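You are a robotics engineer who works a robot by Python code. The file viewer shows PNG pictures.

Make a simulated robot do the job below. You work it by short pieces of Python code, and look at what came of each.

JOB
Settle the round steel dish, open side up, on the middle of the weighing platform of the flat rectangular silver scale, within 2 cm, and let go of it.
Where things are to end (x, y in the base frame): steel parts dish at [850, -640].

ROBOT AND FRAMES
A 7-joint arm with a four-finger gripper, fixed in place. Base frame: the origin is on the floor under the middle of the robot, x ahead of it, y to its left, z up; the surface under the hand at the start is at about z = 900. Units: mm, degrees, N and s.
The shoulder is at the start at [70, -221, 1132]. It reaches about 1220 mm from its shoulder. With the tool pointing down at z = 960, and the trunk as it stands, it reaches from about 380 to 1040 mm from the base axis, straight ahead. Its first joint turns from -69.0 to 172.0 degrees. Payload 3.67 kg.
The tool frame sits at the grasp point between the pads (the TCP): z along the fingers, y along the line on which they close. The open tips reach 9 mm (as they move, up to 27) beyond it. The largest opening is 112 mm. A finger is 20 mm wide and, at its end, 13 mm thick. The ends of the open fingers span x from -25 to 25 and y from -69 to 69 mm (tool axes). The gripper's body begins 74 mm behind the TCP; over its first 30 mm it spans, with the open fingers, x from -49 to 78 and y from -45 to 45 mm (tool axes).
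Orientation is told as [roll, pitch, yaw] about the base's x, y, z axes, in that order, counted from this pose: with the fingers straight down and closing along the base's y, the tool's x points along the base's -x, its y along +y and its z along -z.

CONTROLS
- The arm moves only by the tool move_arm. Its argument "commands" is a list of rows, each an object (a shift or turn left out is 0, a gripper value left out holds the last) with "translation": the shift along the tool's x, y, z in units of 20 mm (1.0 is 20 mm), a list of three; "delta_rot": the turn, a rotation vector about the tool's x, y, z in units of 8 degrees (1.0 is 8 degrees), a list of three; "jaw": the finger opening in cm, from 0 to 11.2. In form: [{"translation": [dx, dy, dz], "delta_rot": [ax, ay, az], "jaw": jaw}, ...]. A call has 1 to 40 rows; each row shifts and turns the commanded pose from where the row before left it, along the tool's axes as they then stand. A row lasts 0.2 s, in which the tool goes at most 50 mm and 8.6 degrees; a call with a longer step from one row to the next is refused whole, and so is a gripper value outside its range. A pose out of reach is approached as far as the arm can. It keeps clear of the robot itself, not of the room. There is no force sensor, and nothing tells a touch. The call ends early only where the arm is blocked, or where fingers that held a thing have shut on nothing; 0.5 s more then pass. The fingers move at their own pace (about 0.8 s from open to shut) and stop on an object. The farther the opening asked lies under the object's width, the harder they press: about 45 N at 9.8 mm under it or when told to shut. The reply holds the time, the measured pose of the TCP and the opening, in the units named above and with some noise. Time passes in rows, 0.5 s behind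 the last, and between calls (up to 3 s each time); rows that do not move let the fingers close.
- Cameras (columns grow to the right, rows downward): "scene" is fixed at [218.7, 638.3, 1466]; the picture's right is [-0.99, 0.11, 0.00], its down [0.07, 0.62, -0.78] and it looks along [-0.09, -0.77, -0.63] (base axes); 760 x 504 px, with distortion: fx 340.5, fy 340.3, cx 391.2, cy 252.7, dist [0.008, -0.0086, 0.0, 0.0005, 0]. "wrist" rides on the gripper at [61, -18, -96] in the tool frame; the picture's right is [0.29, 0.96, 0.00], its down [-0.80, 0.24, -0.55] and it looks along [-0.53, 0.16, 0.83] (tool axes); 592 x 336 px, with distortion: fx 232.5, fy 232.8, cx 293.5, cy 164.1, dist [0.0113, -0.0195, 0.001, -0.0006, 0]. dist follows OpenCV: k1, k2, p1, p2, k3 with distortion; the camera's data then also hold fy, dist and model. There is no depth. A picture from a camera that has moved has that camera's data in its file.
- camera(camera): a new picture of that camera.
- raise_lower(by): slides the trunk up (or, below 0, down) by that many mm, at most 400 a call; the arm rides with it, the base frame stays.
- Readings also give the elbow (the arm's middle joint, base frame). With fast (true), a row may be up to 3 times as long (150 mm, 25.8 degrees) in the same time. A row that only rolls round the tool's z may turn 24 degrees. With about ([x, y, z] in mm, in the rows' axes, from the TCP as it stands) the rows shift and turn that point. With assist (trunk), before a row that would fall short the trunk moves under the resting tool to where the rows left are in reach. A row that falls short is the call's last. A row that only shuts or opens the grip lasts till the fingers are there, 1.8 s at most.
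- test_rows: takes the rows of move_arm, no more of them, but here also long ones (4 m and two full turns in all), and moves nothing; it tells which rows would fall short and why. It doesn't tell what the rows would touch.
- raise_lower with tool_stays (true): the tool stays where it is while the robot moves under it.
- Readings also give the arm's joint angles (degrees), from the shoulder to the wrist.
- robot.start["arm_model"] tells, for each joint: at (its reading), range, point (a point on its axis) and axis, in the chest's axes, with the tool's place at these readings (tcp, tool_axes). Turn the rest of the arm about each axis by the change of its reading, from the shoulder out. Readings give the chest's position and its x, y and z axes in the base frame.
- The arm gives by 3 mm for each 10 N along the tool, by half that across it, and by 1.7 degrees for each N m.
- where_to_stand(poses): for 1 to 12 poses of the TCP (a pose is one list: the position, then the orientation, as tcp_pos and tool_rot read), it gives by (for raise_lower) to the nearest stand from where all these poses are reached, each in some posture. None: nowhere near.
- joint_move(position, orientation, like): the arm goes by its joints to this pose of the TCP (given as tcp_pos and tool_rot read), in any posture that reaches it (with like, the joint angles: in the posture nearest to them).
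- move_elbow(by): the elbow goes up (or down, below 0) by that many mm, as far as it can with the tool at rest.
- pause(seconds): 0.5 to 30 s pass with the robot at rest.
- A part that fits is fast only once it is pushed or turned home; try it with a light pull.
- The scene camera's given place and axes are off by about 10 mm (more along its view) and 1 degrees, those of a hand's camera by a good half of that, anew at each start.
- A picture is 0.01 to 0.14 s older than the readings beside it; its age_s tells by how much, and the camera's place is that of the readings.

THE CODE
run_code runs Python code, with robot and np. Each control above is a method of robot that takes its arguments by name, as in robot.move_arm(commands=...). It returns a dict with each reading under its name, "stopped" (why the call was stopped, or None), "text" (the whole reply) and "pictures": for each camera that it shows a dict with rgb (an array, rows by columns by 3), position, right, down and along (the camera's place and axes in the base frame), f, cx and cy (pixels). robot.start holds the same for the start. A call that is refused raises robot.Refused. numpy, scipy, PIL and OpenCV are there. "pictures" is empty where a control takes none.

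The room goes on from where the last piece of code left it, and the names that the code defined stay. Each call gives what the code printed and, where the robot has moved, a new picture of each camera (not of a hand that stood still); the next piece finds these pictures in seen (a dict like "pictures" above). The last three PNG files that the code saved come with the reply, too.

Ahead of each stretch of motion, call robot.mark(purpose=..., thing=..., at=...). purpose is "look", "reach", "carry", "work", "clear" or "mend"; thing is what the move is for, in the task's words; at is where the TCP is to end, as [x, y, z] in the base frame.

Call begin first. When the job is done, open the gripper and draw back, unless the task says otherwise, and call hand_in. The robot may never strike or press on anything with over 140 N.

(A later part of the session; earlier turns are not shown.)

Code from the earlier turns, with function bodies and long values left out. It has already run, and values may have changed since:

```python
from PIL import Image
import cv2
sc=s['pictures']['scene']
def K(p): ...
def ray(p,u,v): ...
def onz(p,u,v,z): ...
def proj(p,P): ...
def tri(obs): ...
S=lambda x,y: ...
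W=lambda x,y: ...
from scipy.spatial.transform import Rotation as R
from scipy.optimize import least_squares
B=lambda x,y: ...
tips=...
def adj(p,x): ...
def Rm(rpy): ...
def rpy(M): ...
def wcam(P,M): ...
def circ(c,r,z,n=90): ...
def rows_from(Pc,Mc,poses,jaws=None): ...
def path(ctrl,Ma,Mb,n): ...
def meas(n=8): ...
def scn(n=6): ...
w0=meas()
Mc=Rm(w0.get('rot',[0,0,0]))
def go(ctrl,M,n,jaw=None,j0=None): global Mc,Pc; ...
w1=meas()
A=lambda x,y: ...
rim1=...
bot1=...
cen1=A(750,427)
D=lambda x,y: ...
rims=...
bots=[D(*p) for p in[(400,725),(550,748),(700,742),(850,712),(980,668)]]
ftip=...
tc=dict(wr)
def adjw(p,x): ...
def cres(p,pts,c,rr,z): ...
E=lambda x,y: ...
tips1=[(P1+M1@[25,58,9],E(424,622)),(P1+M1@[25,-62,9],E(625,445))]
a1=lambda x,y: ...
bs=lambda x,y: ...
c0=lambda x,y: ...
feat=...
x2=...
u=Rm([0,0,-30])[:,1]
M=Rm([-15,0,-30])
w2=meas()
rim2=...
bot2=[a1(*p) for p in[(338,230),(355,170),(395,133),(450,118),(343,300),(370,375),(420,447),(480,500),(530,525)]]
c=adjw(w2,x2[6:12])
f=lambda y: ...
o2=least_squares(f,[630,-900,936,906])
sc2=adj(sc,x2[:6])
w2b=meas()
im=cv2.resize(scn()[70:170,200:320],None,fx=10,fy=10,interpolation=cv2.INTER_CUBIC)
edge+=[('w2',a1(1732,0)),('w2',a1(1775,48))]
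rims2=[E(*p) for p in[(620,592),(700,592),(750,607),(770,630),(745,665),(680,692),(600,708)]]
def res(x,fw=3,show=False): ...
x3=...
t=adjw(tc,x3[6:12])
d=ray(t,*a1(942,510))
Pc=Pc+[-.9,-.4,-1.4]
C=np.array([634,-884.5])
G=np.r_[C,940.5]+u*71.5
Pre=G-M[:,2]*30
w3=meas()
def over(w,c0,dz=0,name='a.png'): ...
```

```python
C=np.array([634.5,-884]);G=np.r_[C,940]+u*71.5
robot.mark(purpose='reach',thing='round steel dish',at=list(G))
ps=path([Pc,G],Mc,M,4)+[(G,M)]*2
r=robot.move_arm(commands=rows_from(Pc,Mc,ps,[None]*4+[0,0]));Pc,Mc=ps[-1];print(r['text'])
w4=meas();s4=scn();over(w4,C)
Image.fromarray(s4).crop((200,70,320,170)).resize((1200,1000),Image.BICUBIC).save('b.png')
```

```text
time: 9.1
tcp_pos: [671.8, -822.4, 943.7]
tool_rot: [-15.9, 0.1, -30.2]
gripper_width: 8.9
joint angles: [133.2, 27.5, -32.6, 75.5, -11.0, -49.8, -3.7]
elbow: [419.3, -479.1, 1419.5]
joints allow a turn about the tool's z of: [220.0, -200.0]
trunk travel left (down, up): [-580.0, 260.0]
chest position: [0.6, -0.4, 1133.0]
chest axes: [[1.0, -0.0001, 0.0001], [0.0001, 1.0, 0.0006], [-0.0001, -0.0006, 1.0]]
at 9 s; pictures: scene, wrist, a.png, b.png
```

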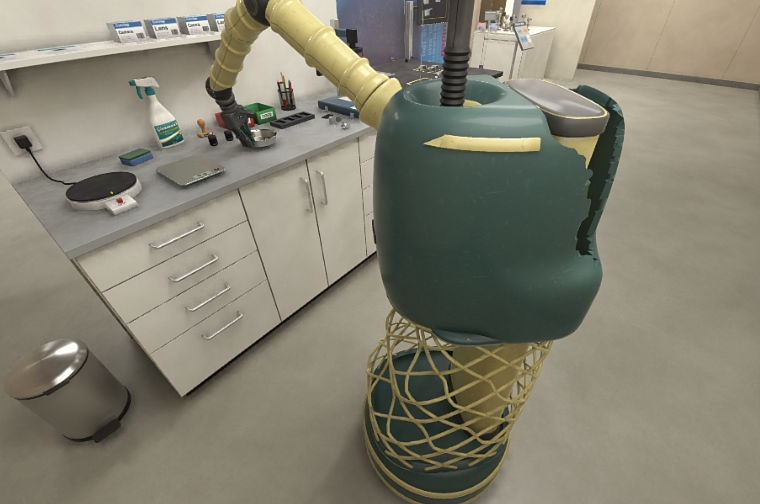

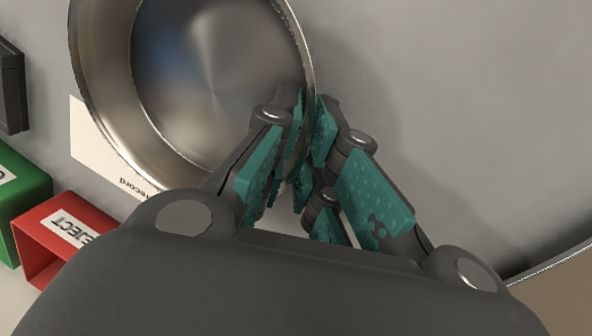

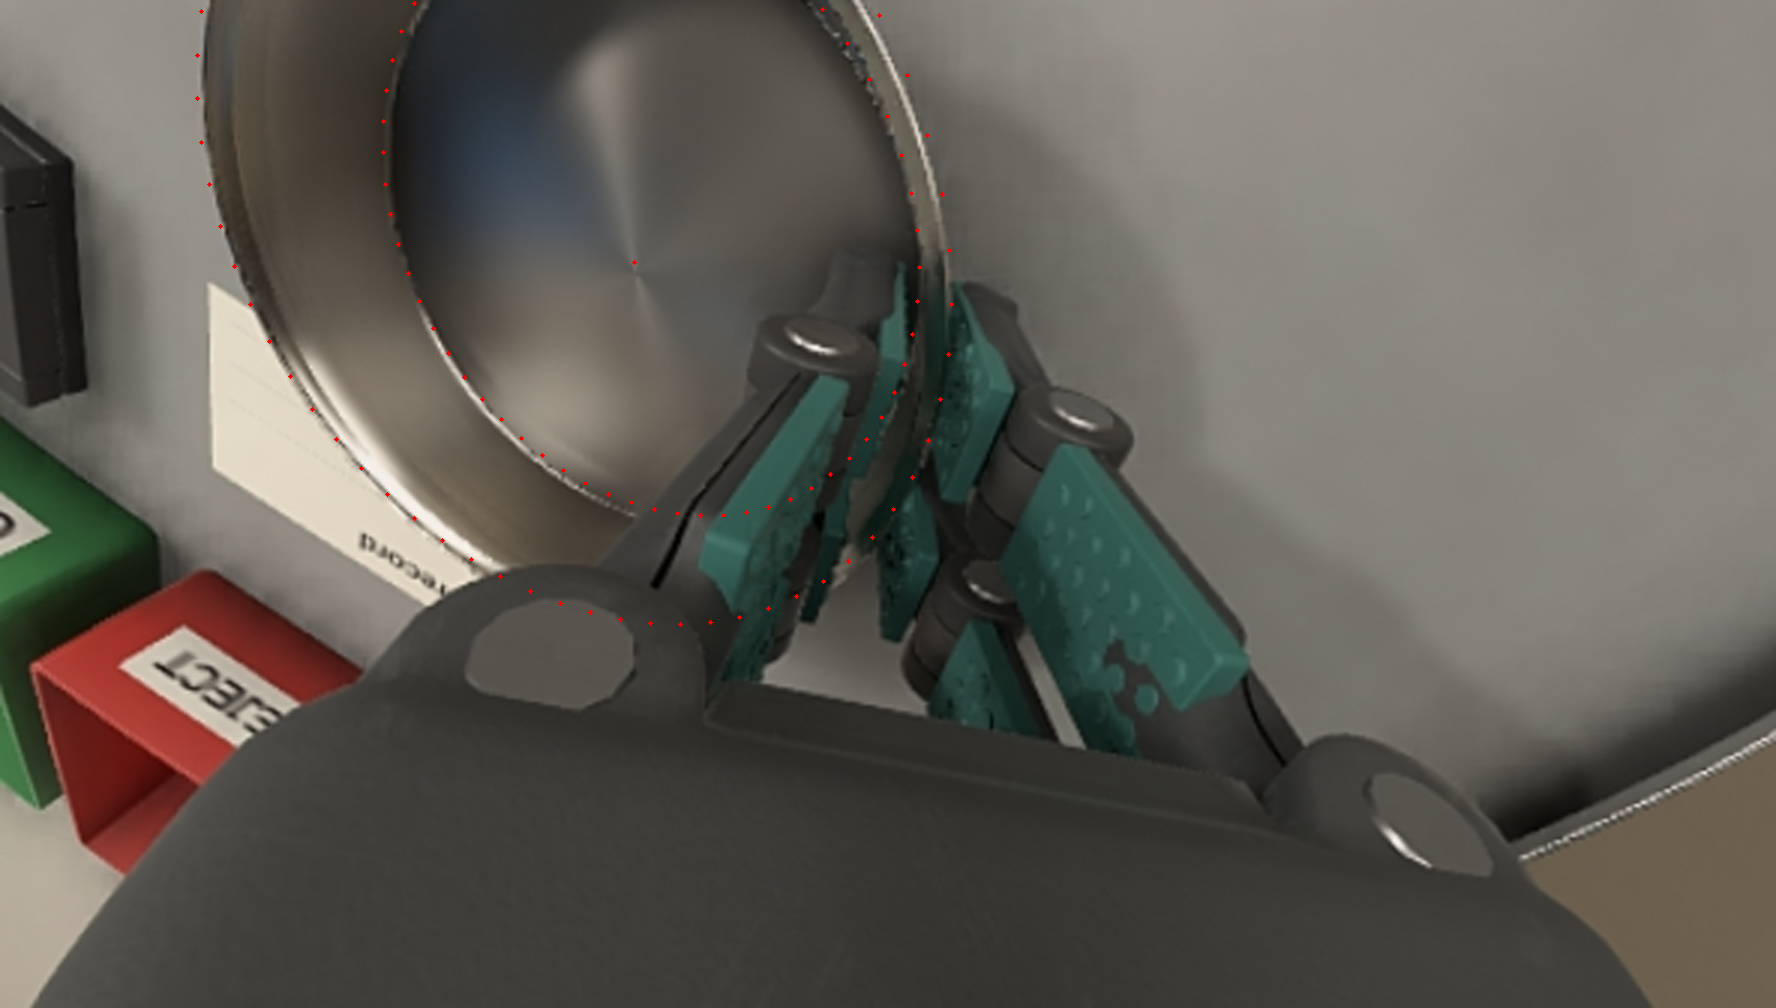

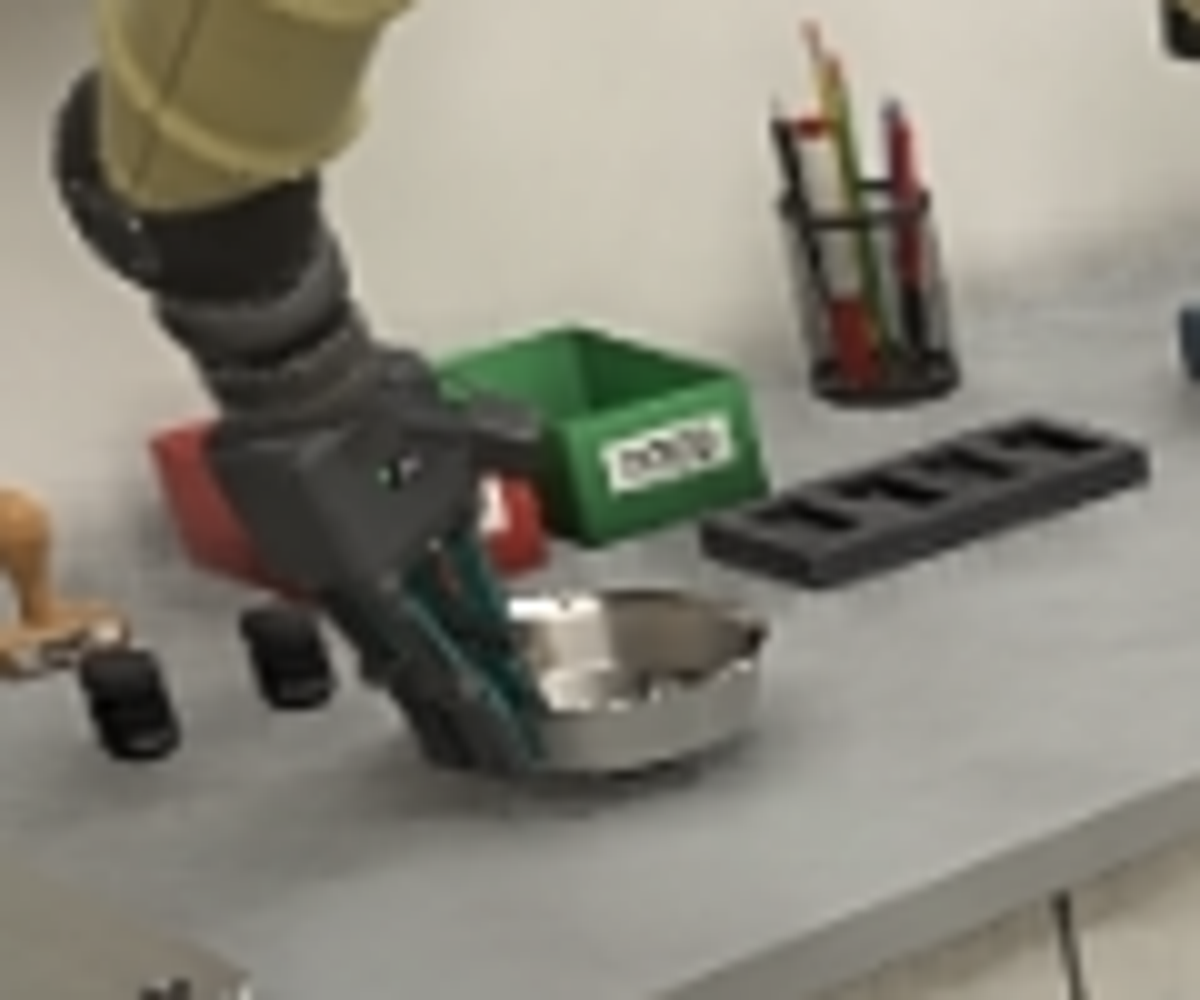

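```python
T=np.r_[np.array([850,-640.]),960]+u*71.5
robot.mark(purpose='carry',thing='round steel dish',at=list(T))
r=go([G+[0,0,50],G+[20,23,70]],M,6)
w5=meas();s5=scn();over(w5,C+[20,23],70)
Image.fromarray(s5).crop((180,70,300,170)).resize((1200,1000),Image.BICUBIC).save('b.png')
```

```text
time: 10.7
tcp_pos: [689.7, -798.8, 1011.7]
tool_rot: [-14.5, 0.2, -30.2]
gripper_width: 8.9
joint angles: [137.6, 25.3, -32.1, 74.3, -11.1, -55.8, -3.4]
elbow: [404.7, -462.0, 1450.1]
joints allow a turn about the tool's z of: [210.0, -190.0]
trunk travel left (down, up): [-580.0, 260.0]
chest position: [1.1, -1.0, 1132.6]
chest axes: [[1.0, -0.0001, -0.0005], [0.0001, 1.0, 0.0012], [0.0005, -0.0012, 1.0]]
at 11 s; pictures: scene, wrist, a.png, b.png
```

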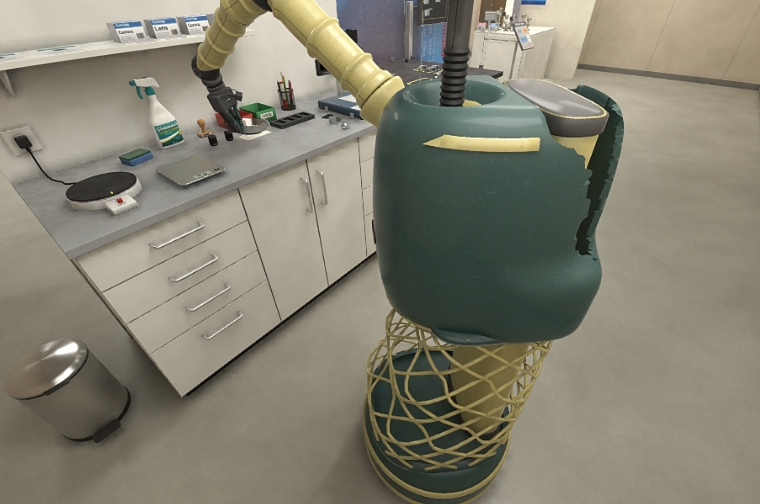

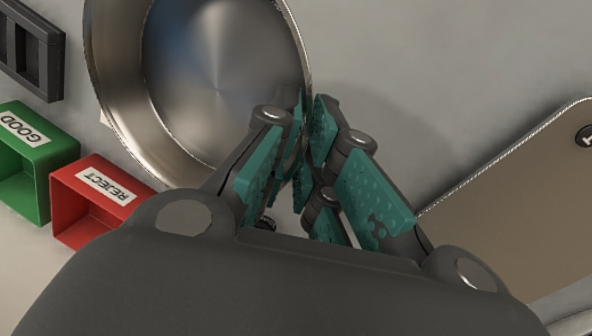

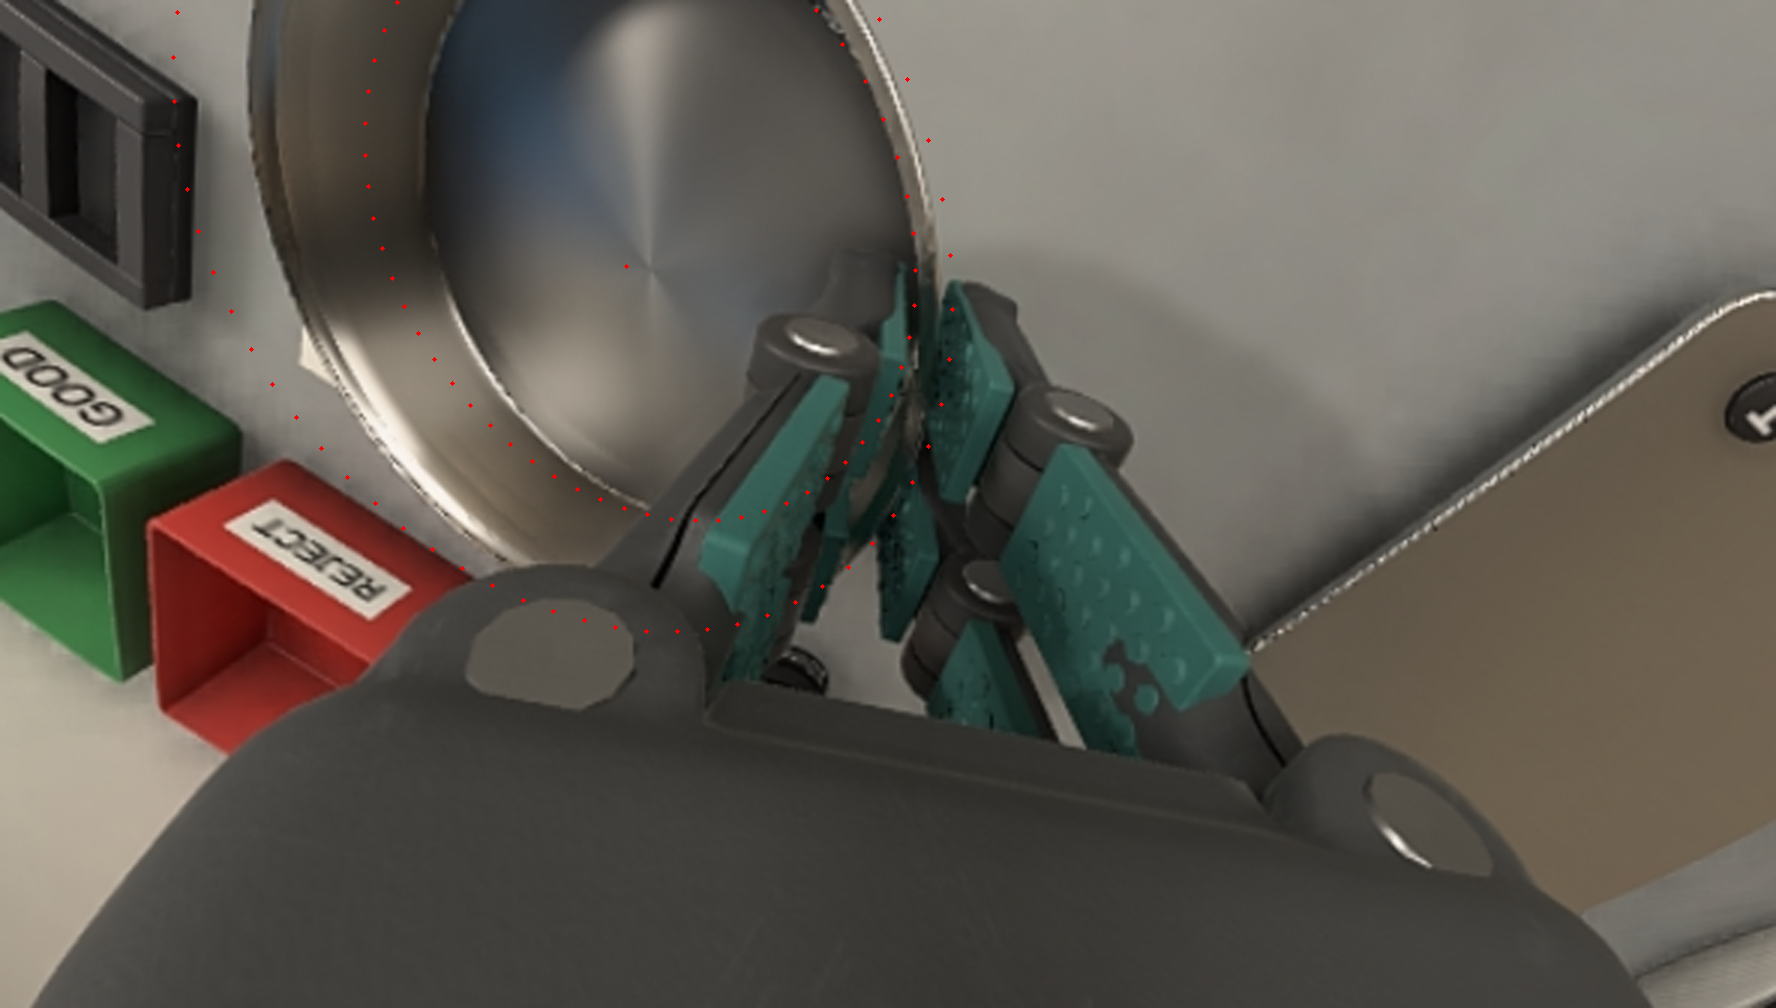

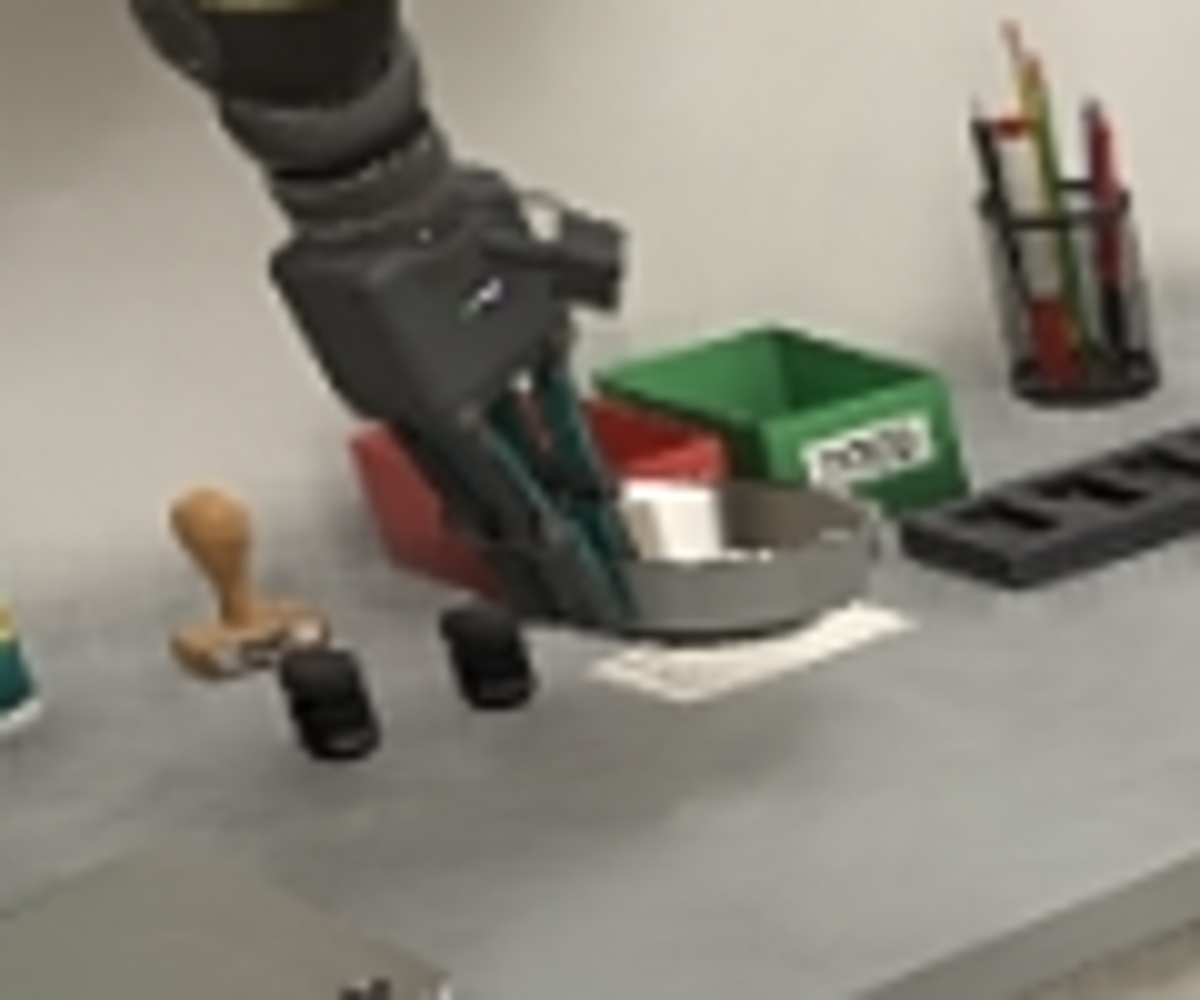

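```python
def fitdish(w,rim,bot,cen,g):
    c=adjw(w,x3[6:12])
    def cr(P,pts):
        q=proj(c,P);out=[]
        for uv in pts:
            i=np.argmin(((q[:-1]-uv)**2).sum(1));t=q[i+1]-q[i];t/=np.linalg.norm(t);d=uv-q[i];out.append(t[0]*d[1]-t[1]*d[0])
        return out
    def f(y):
        Rd=R.from_rotvec(np.radians([y[3],y[4],0]))
        return np.r_[cr(Rd.apply(circ((0,0),x3[14],x3[15]-x3[17],721))+y[:3],rim),cr(Rd.apply(circ((0,0),x3[16],0,721))+y[:3],bot),proj(c,y[:3])[0]-cen]
    o=least_squares(f,np.r_[g,1,1]);print(o.x,o.fun);return o.x
L=lambda l:[a1(*p) for p in l]
d3=fitdish(w3,L([(294,5),(288,90),(300,190),(340,305),(400,390),(470,462),(530,503),(760,542),(830,510),(890,430),(930,330),(935,230),(915,130),(865,5)]),L([(470,5),(443,90),(440,180),(470,285),(520,360),(580,417),(790,450),(850,400)]),a1(661,237),[634,-884,908])
d5=fitdish(w5,L([(253,5),(248,90),(258,190),(290,295),(340,395),(410,485),(490,555),(852,5),(893,90),(920,170),(938,260)]),L([(458,5),(432,80),(425,160),(440,270),(485,365),(550,448),(630,503)]),a1(652,270),[654,-861,975])
n5=R.from_rotvec(np.radians([d5[3],d5[4],0])).apply([0,0,1.])
M5=Rm(r['tool_rot']);P5=np.array(r['tcp_pos'])
nt=M5.T@n5;ct=M5.T@(d5[:3]-P5);print(nt*100,ct,M5.T@(w5['position']-P5))
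zs=915
e1=np.array([1,1])/2**.5;e2=np.array([1,-1])/2**.5
def sp(w,uv):
    p=onz(adjw(w,x3[6:12]),*uv,zs)[:2];return np.array([p@e1,p@e2])
print('right',[sp(w0,c0(*p)) for p in[(318,3),(135,165)]],[sp(w5,a1(*p)) for p in[(1260,640),(1700,322)]])
print('left',[sp(w0,c0(*p)) for p in[(590,480),(770,368)]],[sp(w5,a1(*p)) for p in[(1590,910),(1770,825)]])
print('front',[sp(w0,c0(*p)) for p in[(612,2),(790,283)]])
print('back',[sp(w0,c0(*p)) for p in[(135,283),(118,260)]])
print('target',np.array([850,-640])@e1,np.array([850,-640])@e2)
```

```text
[ 635.  -883.8  907.2    0.3    0.3] [ 0.5 -0.5 -0.4  0.6 -0.8 -0.7 -0.9  0.3  1.3 -1.3  0.2  0.3 -0.4  0.7
  0.6 -0.6  0.1  0.7  0.3  0.7  0.7 -1.2  0.1 -0.7]
[ 657.2 -859.1  972.7    6.1   -2.6] [ 0.1 -0.4  0.   0.   0.3 -0.2 -0.7 -0.3 -0.3 -0.   0.5  0.9 -0.3 -0.6
  0.5  0.   0.7  0.8 -0.6  0.6]
[ -1.  -36.  -93.3] [ -2.4 -56.5  54.9] [ 60.3 -18.5 -97.2]
right [array([  66. , 1017.5]), array([  67.1, 1115. ])] [array([  63.7, 1084.6]), array([ 65.2, 951.7])]
left [array([ 238. , 1053.1]), array([235.2, 957.3])] [array([ 236.7, 1095.1]), array([ 237.4, 1030.5])]
front [array([112.9, 931.8]), array([212.6, 931.5])]
back [array([  93.7, 1151.4]), array([  85. , 1149.7])]
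target 148.49242404917499 1053.5891039679557
at 11 s; pictures: none, as the robot has not moved
```

```python
oo=least_squares(lambda a:(Rm([a[0],a[1],-30])@nt)[:2],[-20,0]);print(oo.x)
ML=Rm([oo.x[0],oo.x[1],-30]);T=np.array([851,-638.5,927])-ML@ct;print(T)
print(robot.test_rows(commands=rows_from(Pc,Mc,[(T+[0,0,50],ML),(T,ML)]))['text'])
robot.mark(purpose='carry',thing='round steel dish',at=list(T))
r=go([T+[-60,-70,62],T+[0,0,55],T+[0,0,12]],ML,13)
w6=meas();s6=scn();over(w6,[851,-638.5],19+13.5)
Image.fromarray(s6).crop((130,100,250,200)).resize((1200,1000),Image.BICUBIC).save('b.png')
```

```text
[-21.1  -0.6]
[ 884.9 -574.3  957.9]
every row is in reach
time: 13.9
tcp_pos: [887.1, -574.1, 971.0]
tool_rot: [-21.0, -0.5, -30.1]
gripper_width: 8.9
joint angles: [121.1, 8.1, -23.3, 60.5, -5.5, -65.0, 13.0]
elbow: [522.6, -309.1, 1369.2]
joints allow a turn about the tool's z of: [180.0, -210.0]
trunk travel left (down, up): [-580.0, 260.0]
chest position: [1.2, -0.5, 1132.6]
chest axes: [[1.0, 0.0, -0.0006], [0.0, 1.0, 0.0007], [0.0006, -0.0007, 1.0]]
at 14 s; pictures: scene, wrist, a.png, b.png
```

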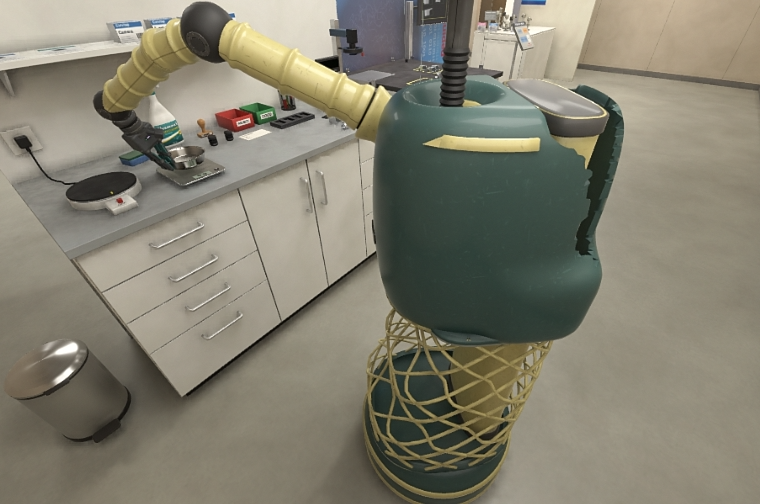

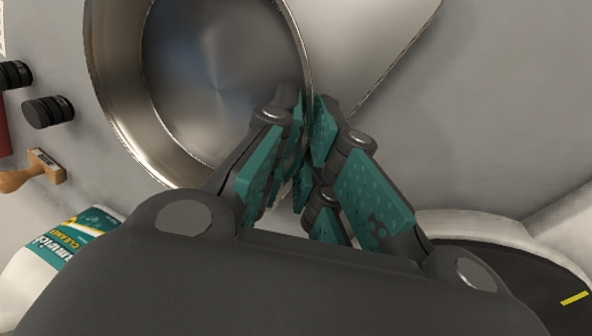

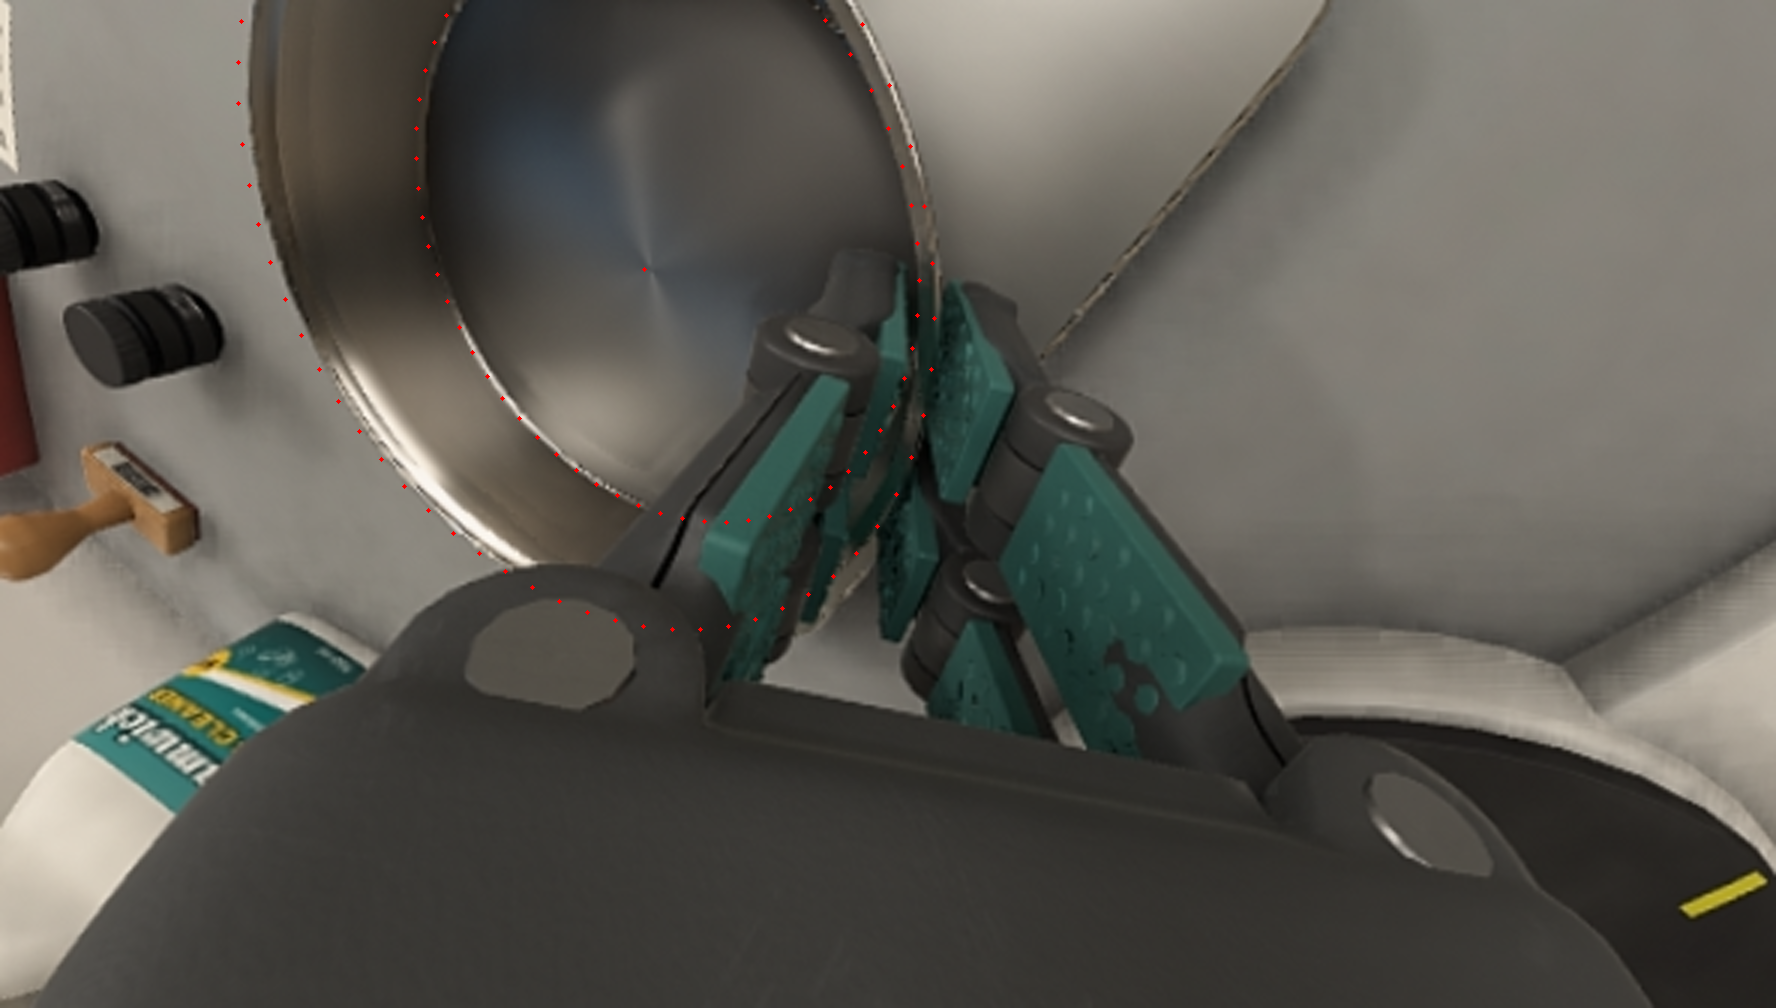

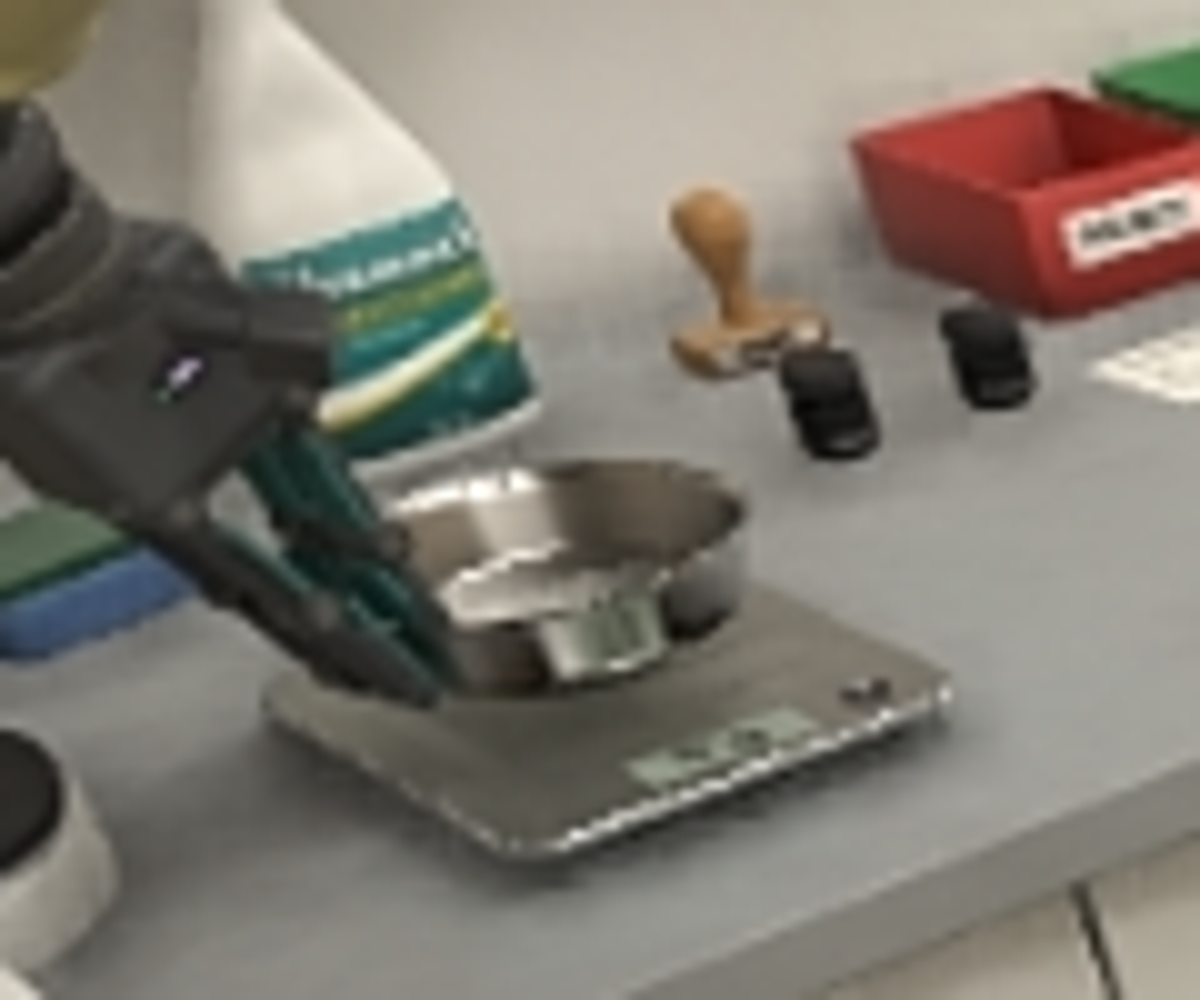

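```python
T2=T+[-1,-.5,-2.5]
robot.mark(purpose='carry',thing='round steel dish',at=list(T2))
r=go([T2],ML,4)
w7=meas();s7=scn();over(w7,[851,-638.5],19)
Image.fromarray(s7).crop((130,100,250,200)).resize((1200,1000),Image.BICUBIC).save('b.png')
```

```text
time: 15.1
tcp_pos: [886.6, -576.1, 958.1]
tool_rot: [-21.4, -0.6, -29.9]
gripper_width: 8.9
joint angles: [120.3, 8.1, -23.3, 60.8, -5.6, -64.0, 13.2]
elbow: [532.2, -310.5, 1361.4]
joints allow a turn about the tool's z of: [180.0, -210.0]
trunk travel left (down, up): [-580.0, 260.0]
chest position: [0.0, -1.0, 1132.8]
chest axes: [[1.0, -0.0001, -0.0002], [0.0001, 1.0, 0.0006], [0.0002, -0.0006, 1.0]]
at 15 s; pictures: scene, wrist, a.png, b.png
```

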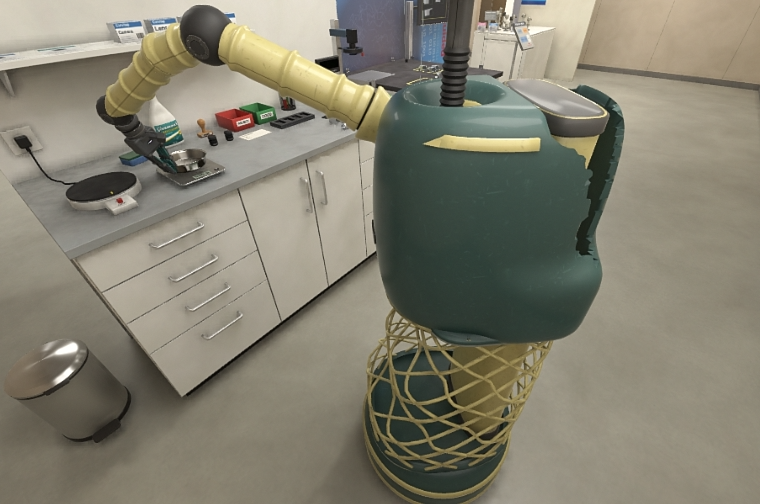

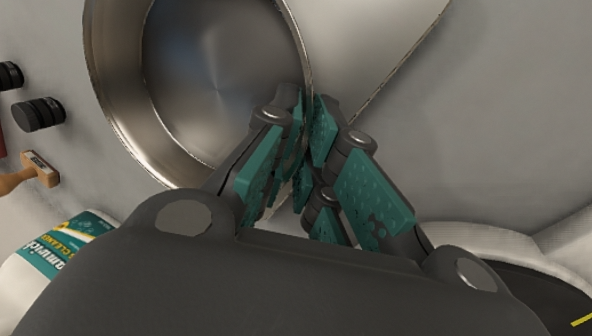

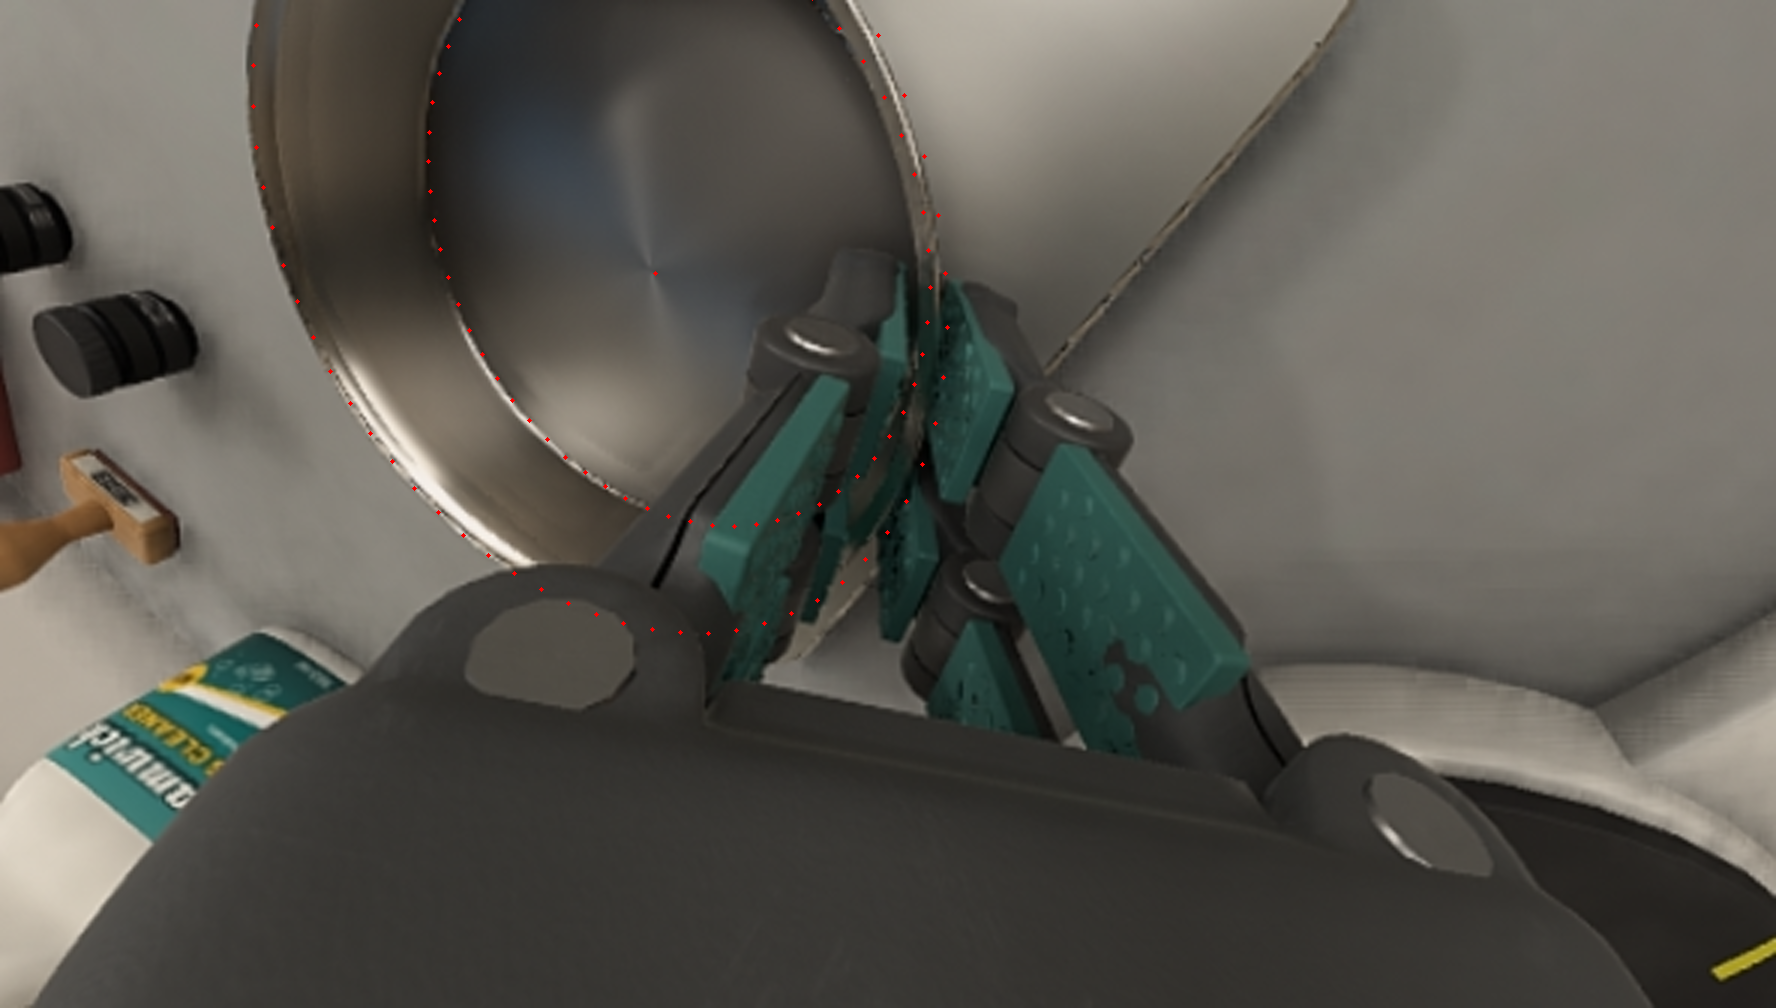

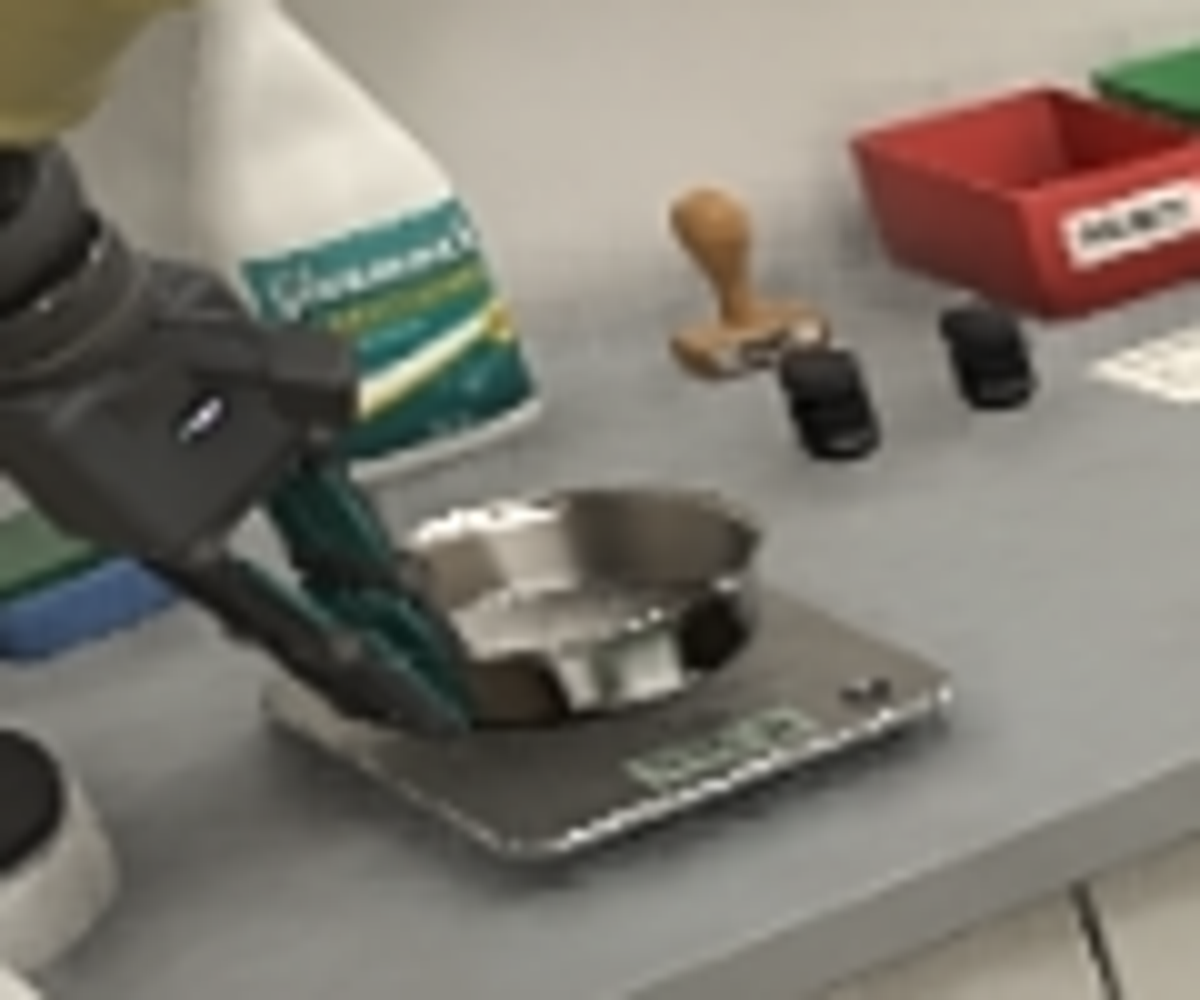

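```python
End=T2-ML[:,2]*150+ML[:,0]*60
robot.mark(purpose='clear',thing='round steel dish',at=list(End))
ps=[(Pc,Mc)]+path([Pc,Pc-ML[:,2]*60,Pc-ML[:,2]*120,End],Mc,ML,9)
r=robot.move_arm(commands=rows_from(Pc,Mc,ps,[3.6]+[None]*4+[11.2]*5));Pc,Mc=ps[-1];print(r['text'])
w8=meas();s8=scn();over(w8,[850,-640],19)
Image.fromarray(s8).crop((130,100,250,200)).resize((1200,1000),Image.BICUBIC).save('b.png')
```

```text
time: 17.9
tcp_pos: [858.0, -496.6, 1096.0]
tool_rot: [-21.2, -0.9, -30.2]
gripper_width: 111.7
joint angles: [132.5, 1.4, -23.3, 68.6, -5.1, -70.0, 14.6]
elbow: [475.7, -248.0, 1460.0]
joints allow a turn about the tool's z of: [190.0, -210.0]
trunk travel left (down, up): [-580.0, 260.0]
chest position: [0.1, -0.8, 1132.7]
chest axes: [[1.0, -0.0001, -0.0002], [0.0001, 1.0, 0.0003], [0.0002, -0.0003, 1.0]]
at 18 s; pictures: scene, wrist, a.png, b.png
```

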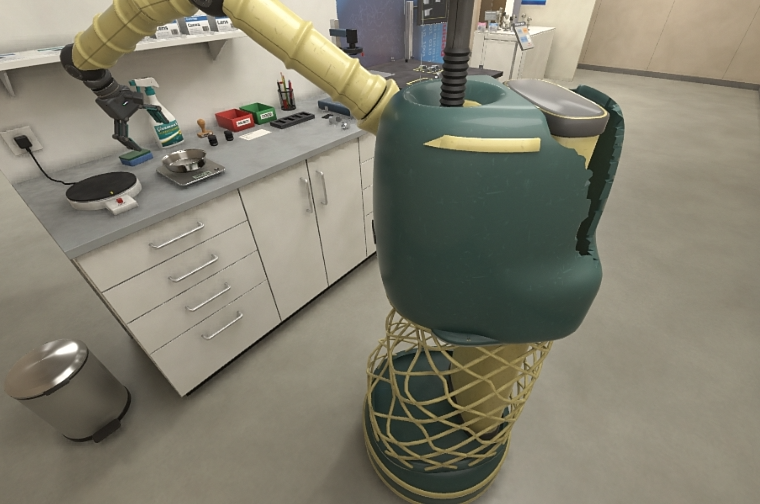

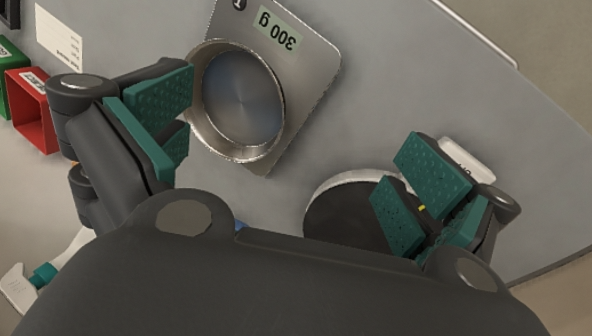

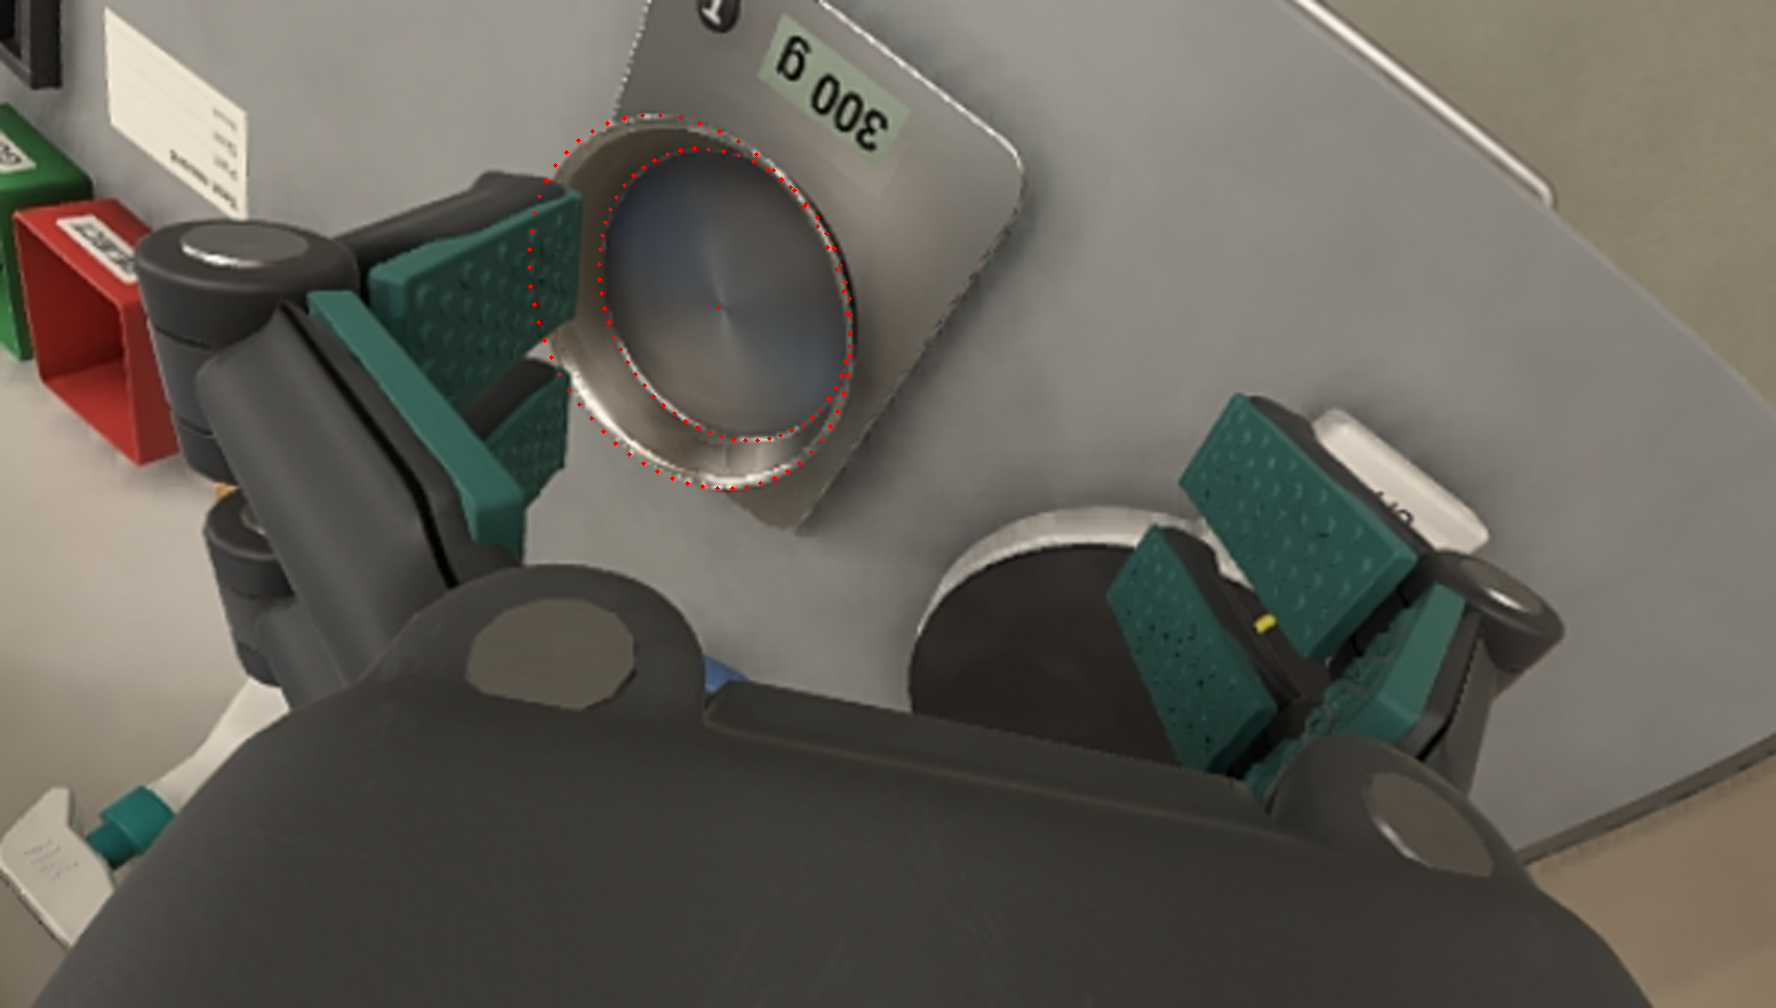

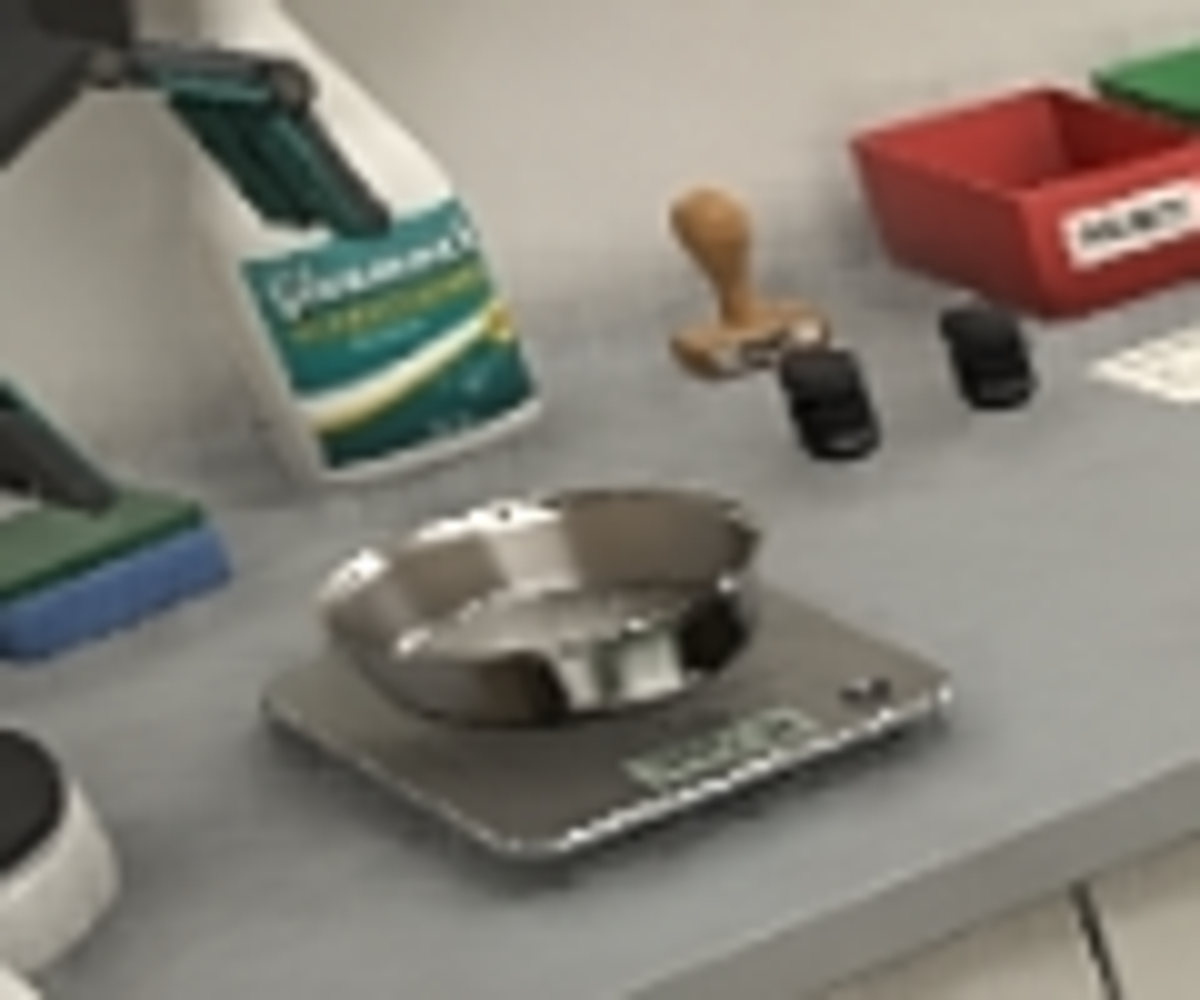

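Request:
hand_in()

```text
Handed in.
```

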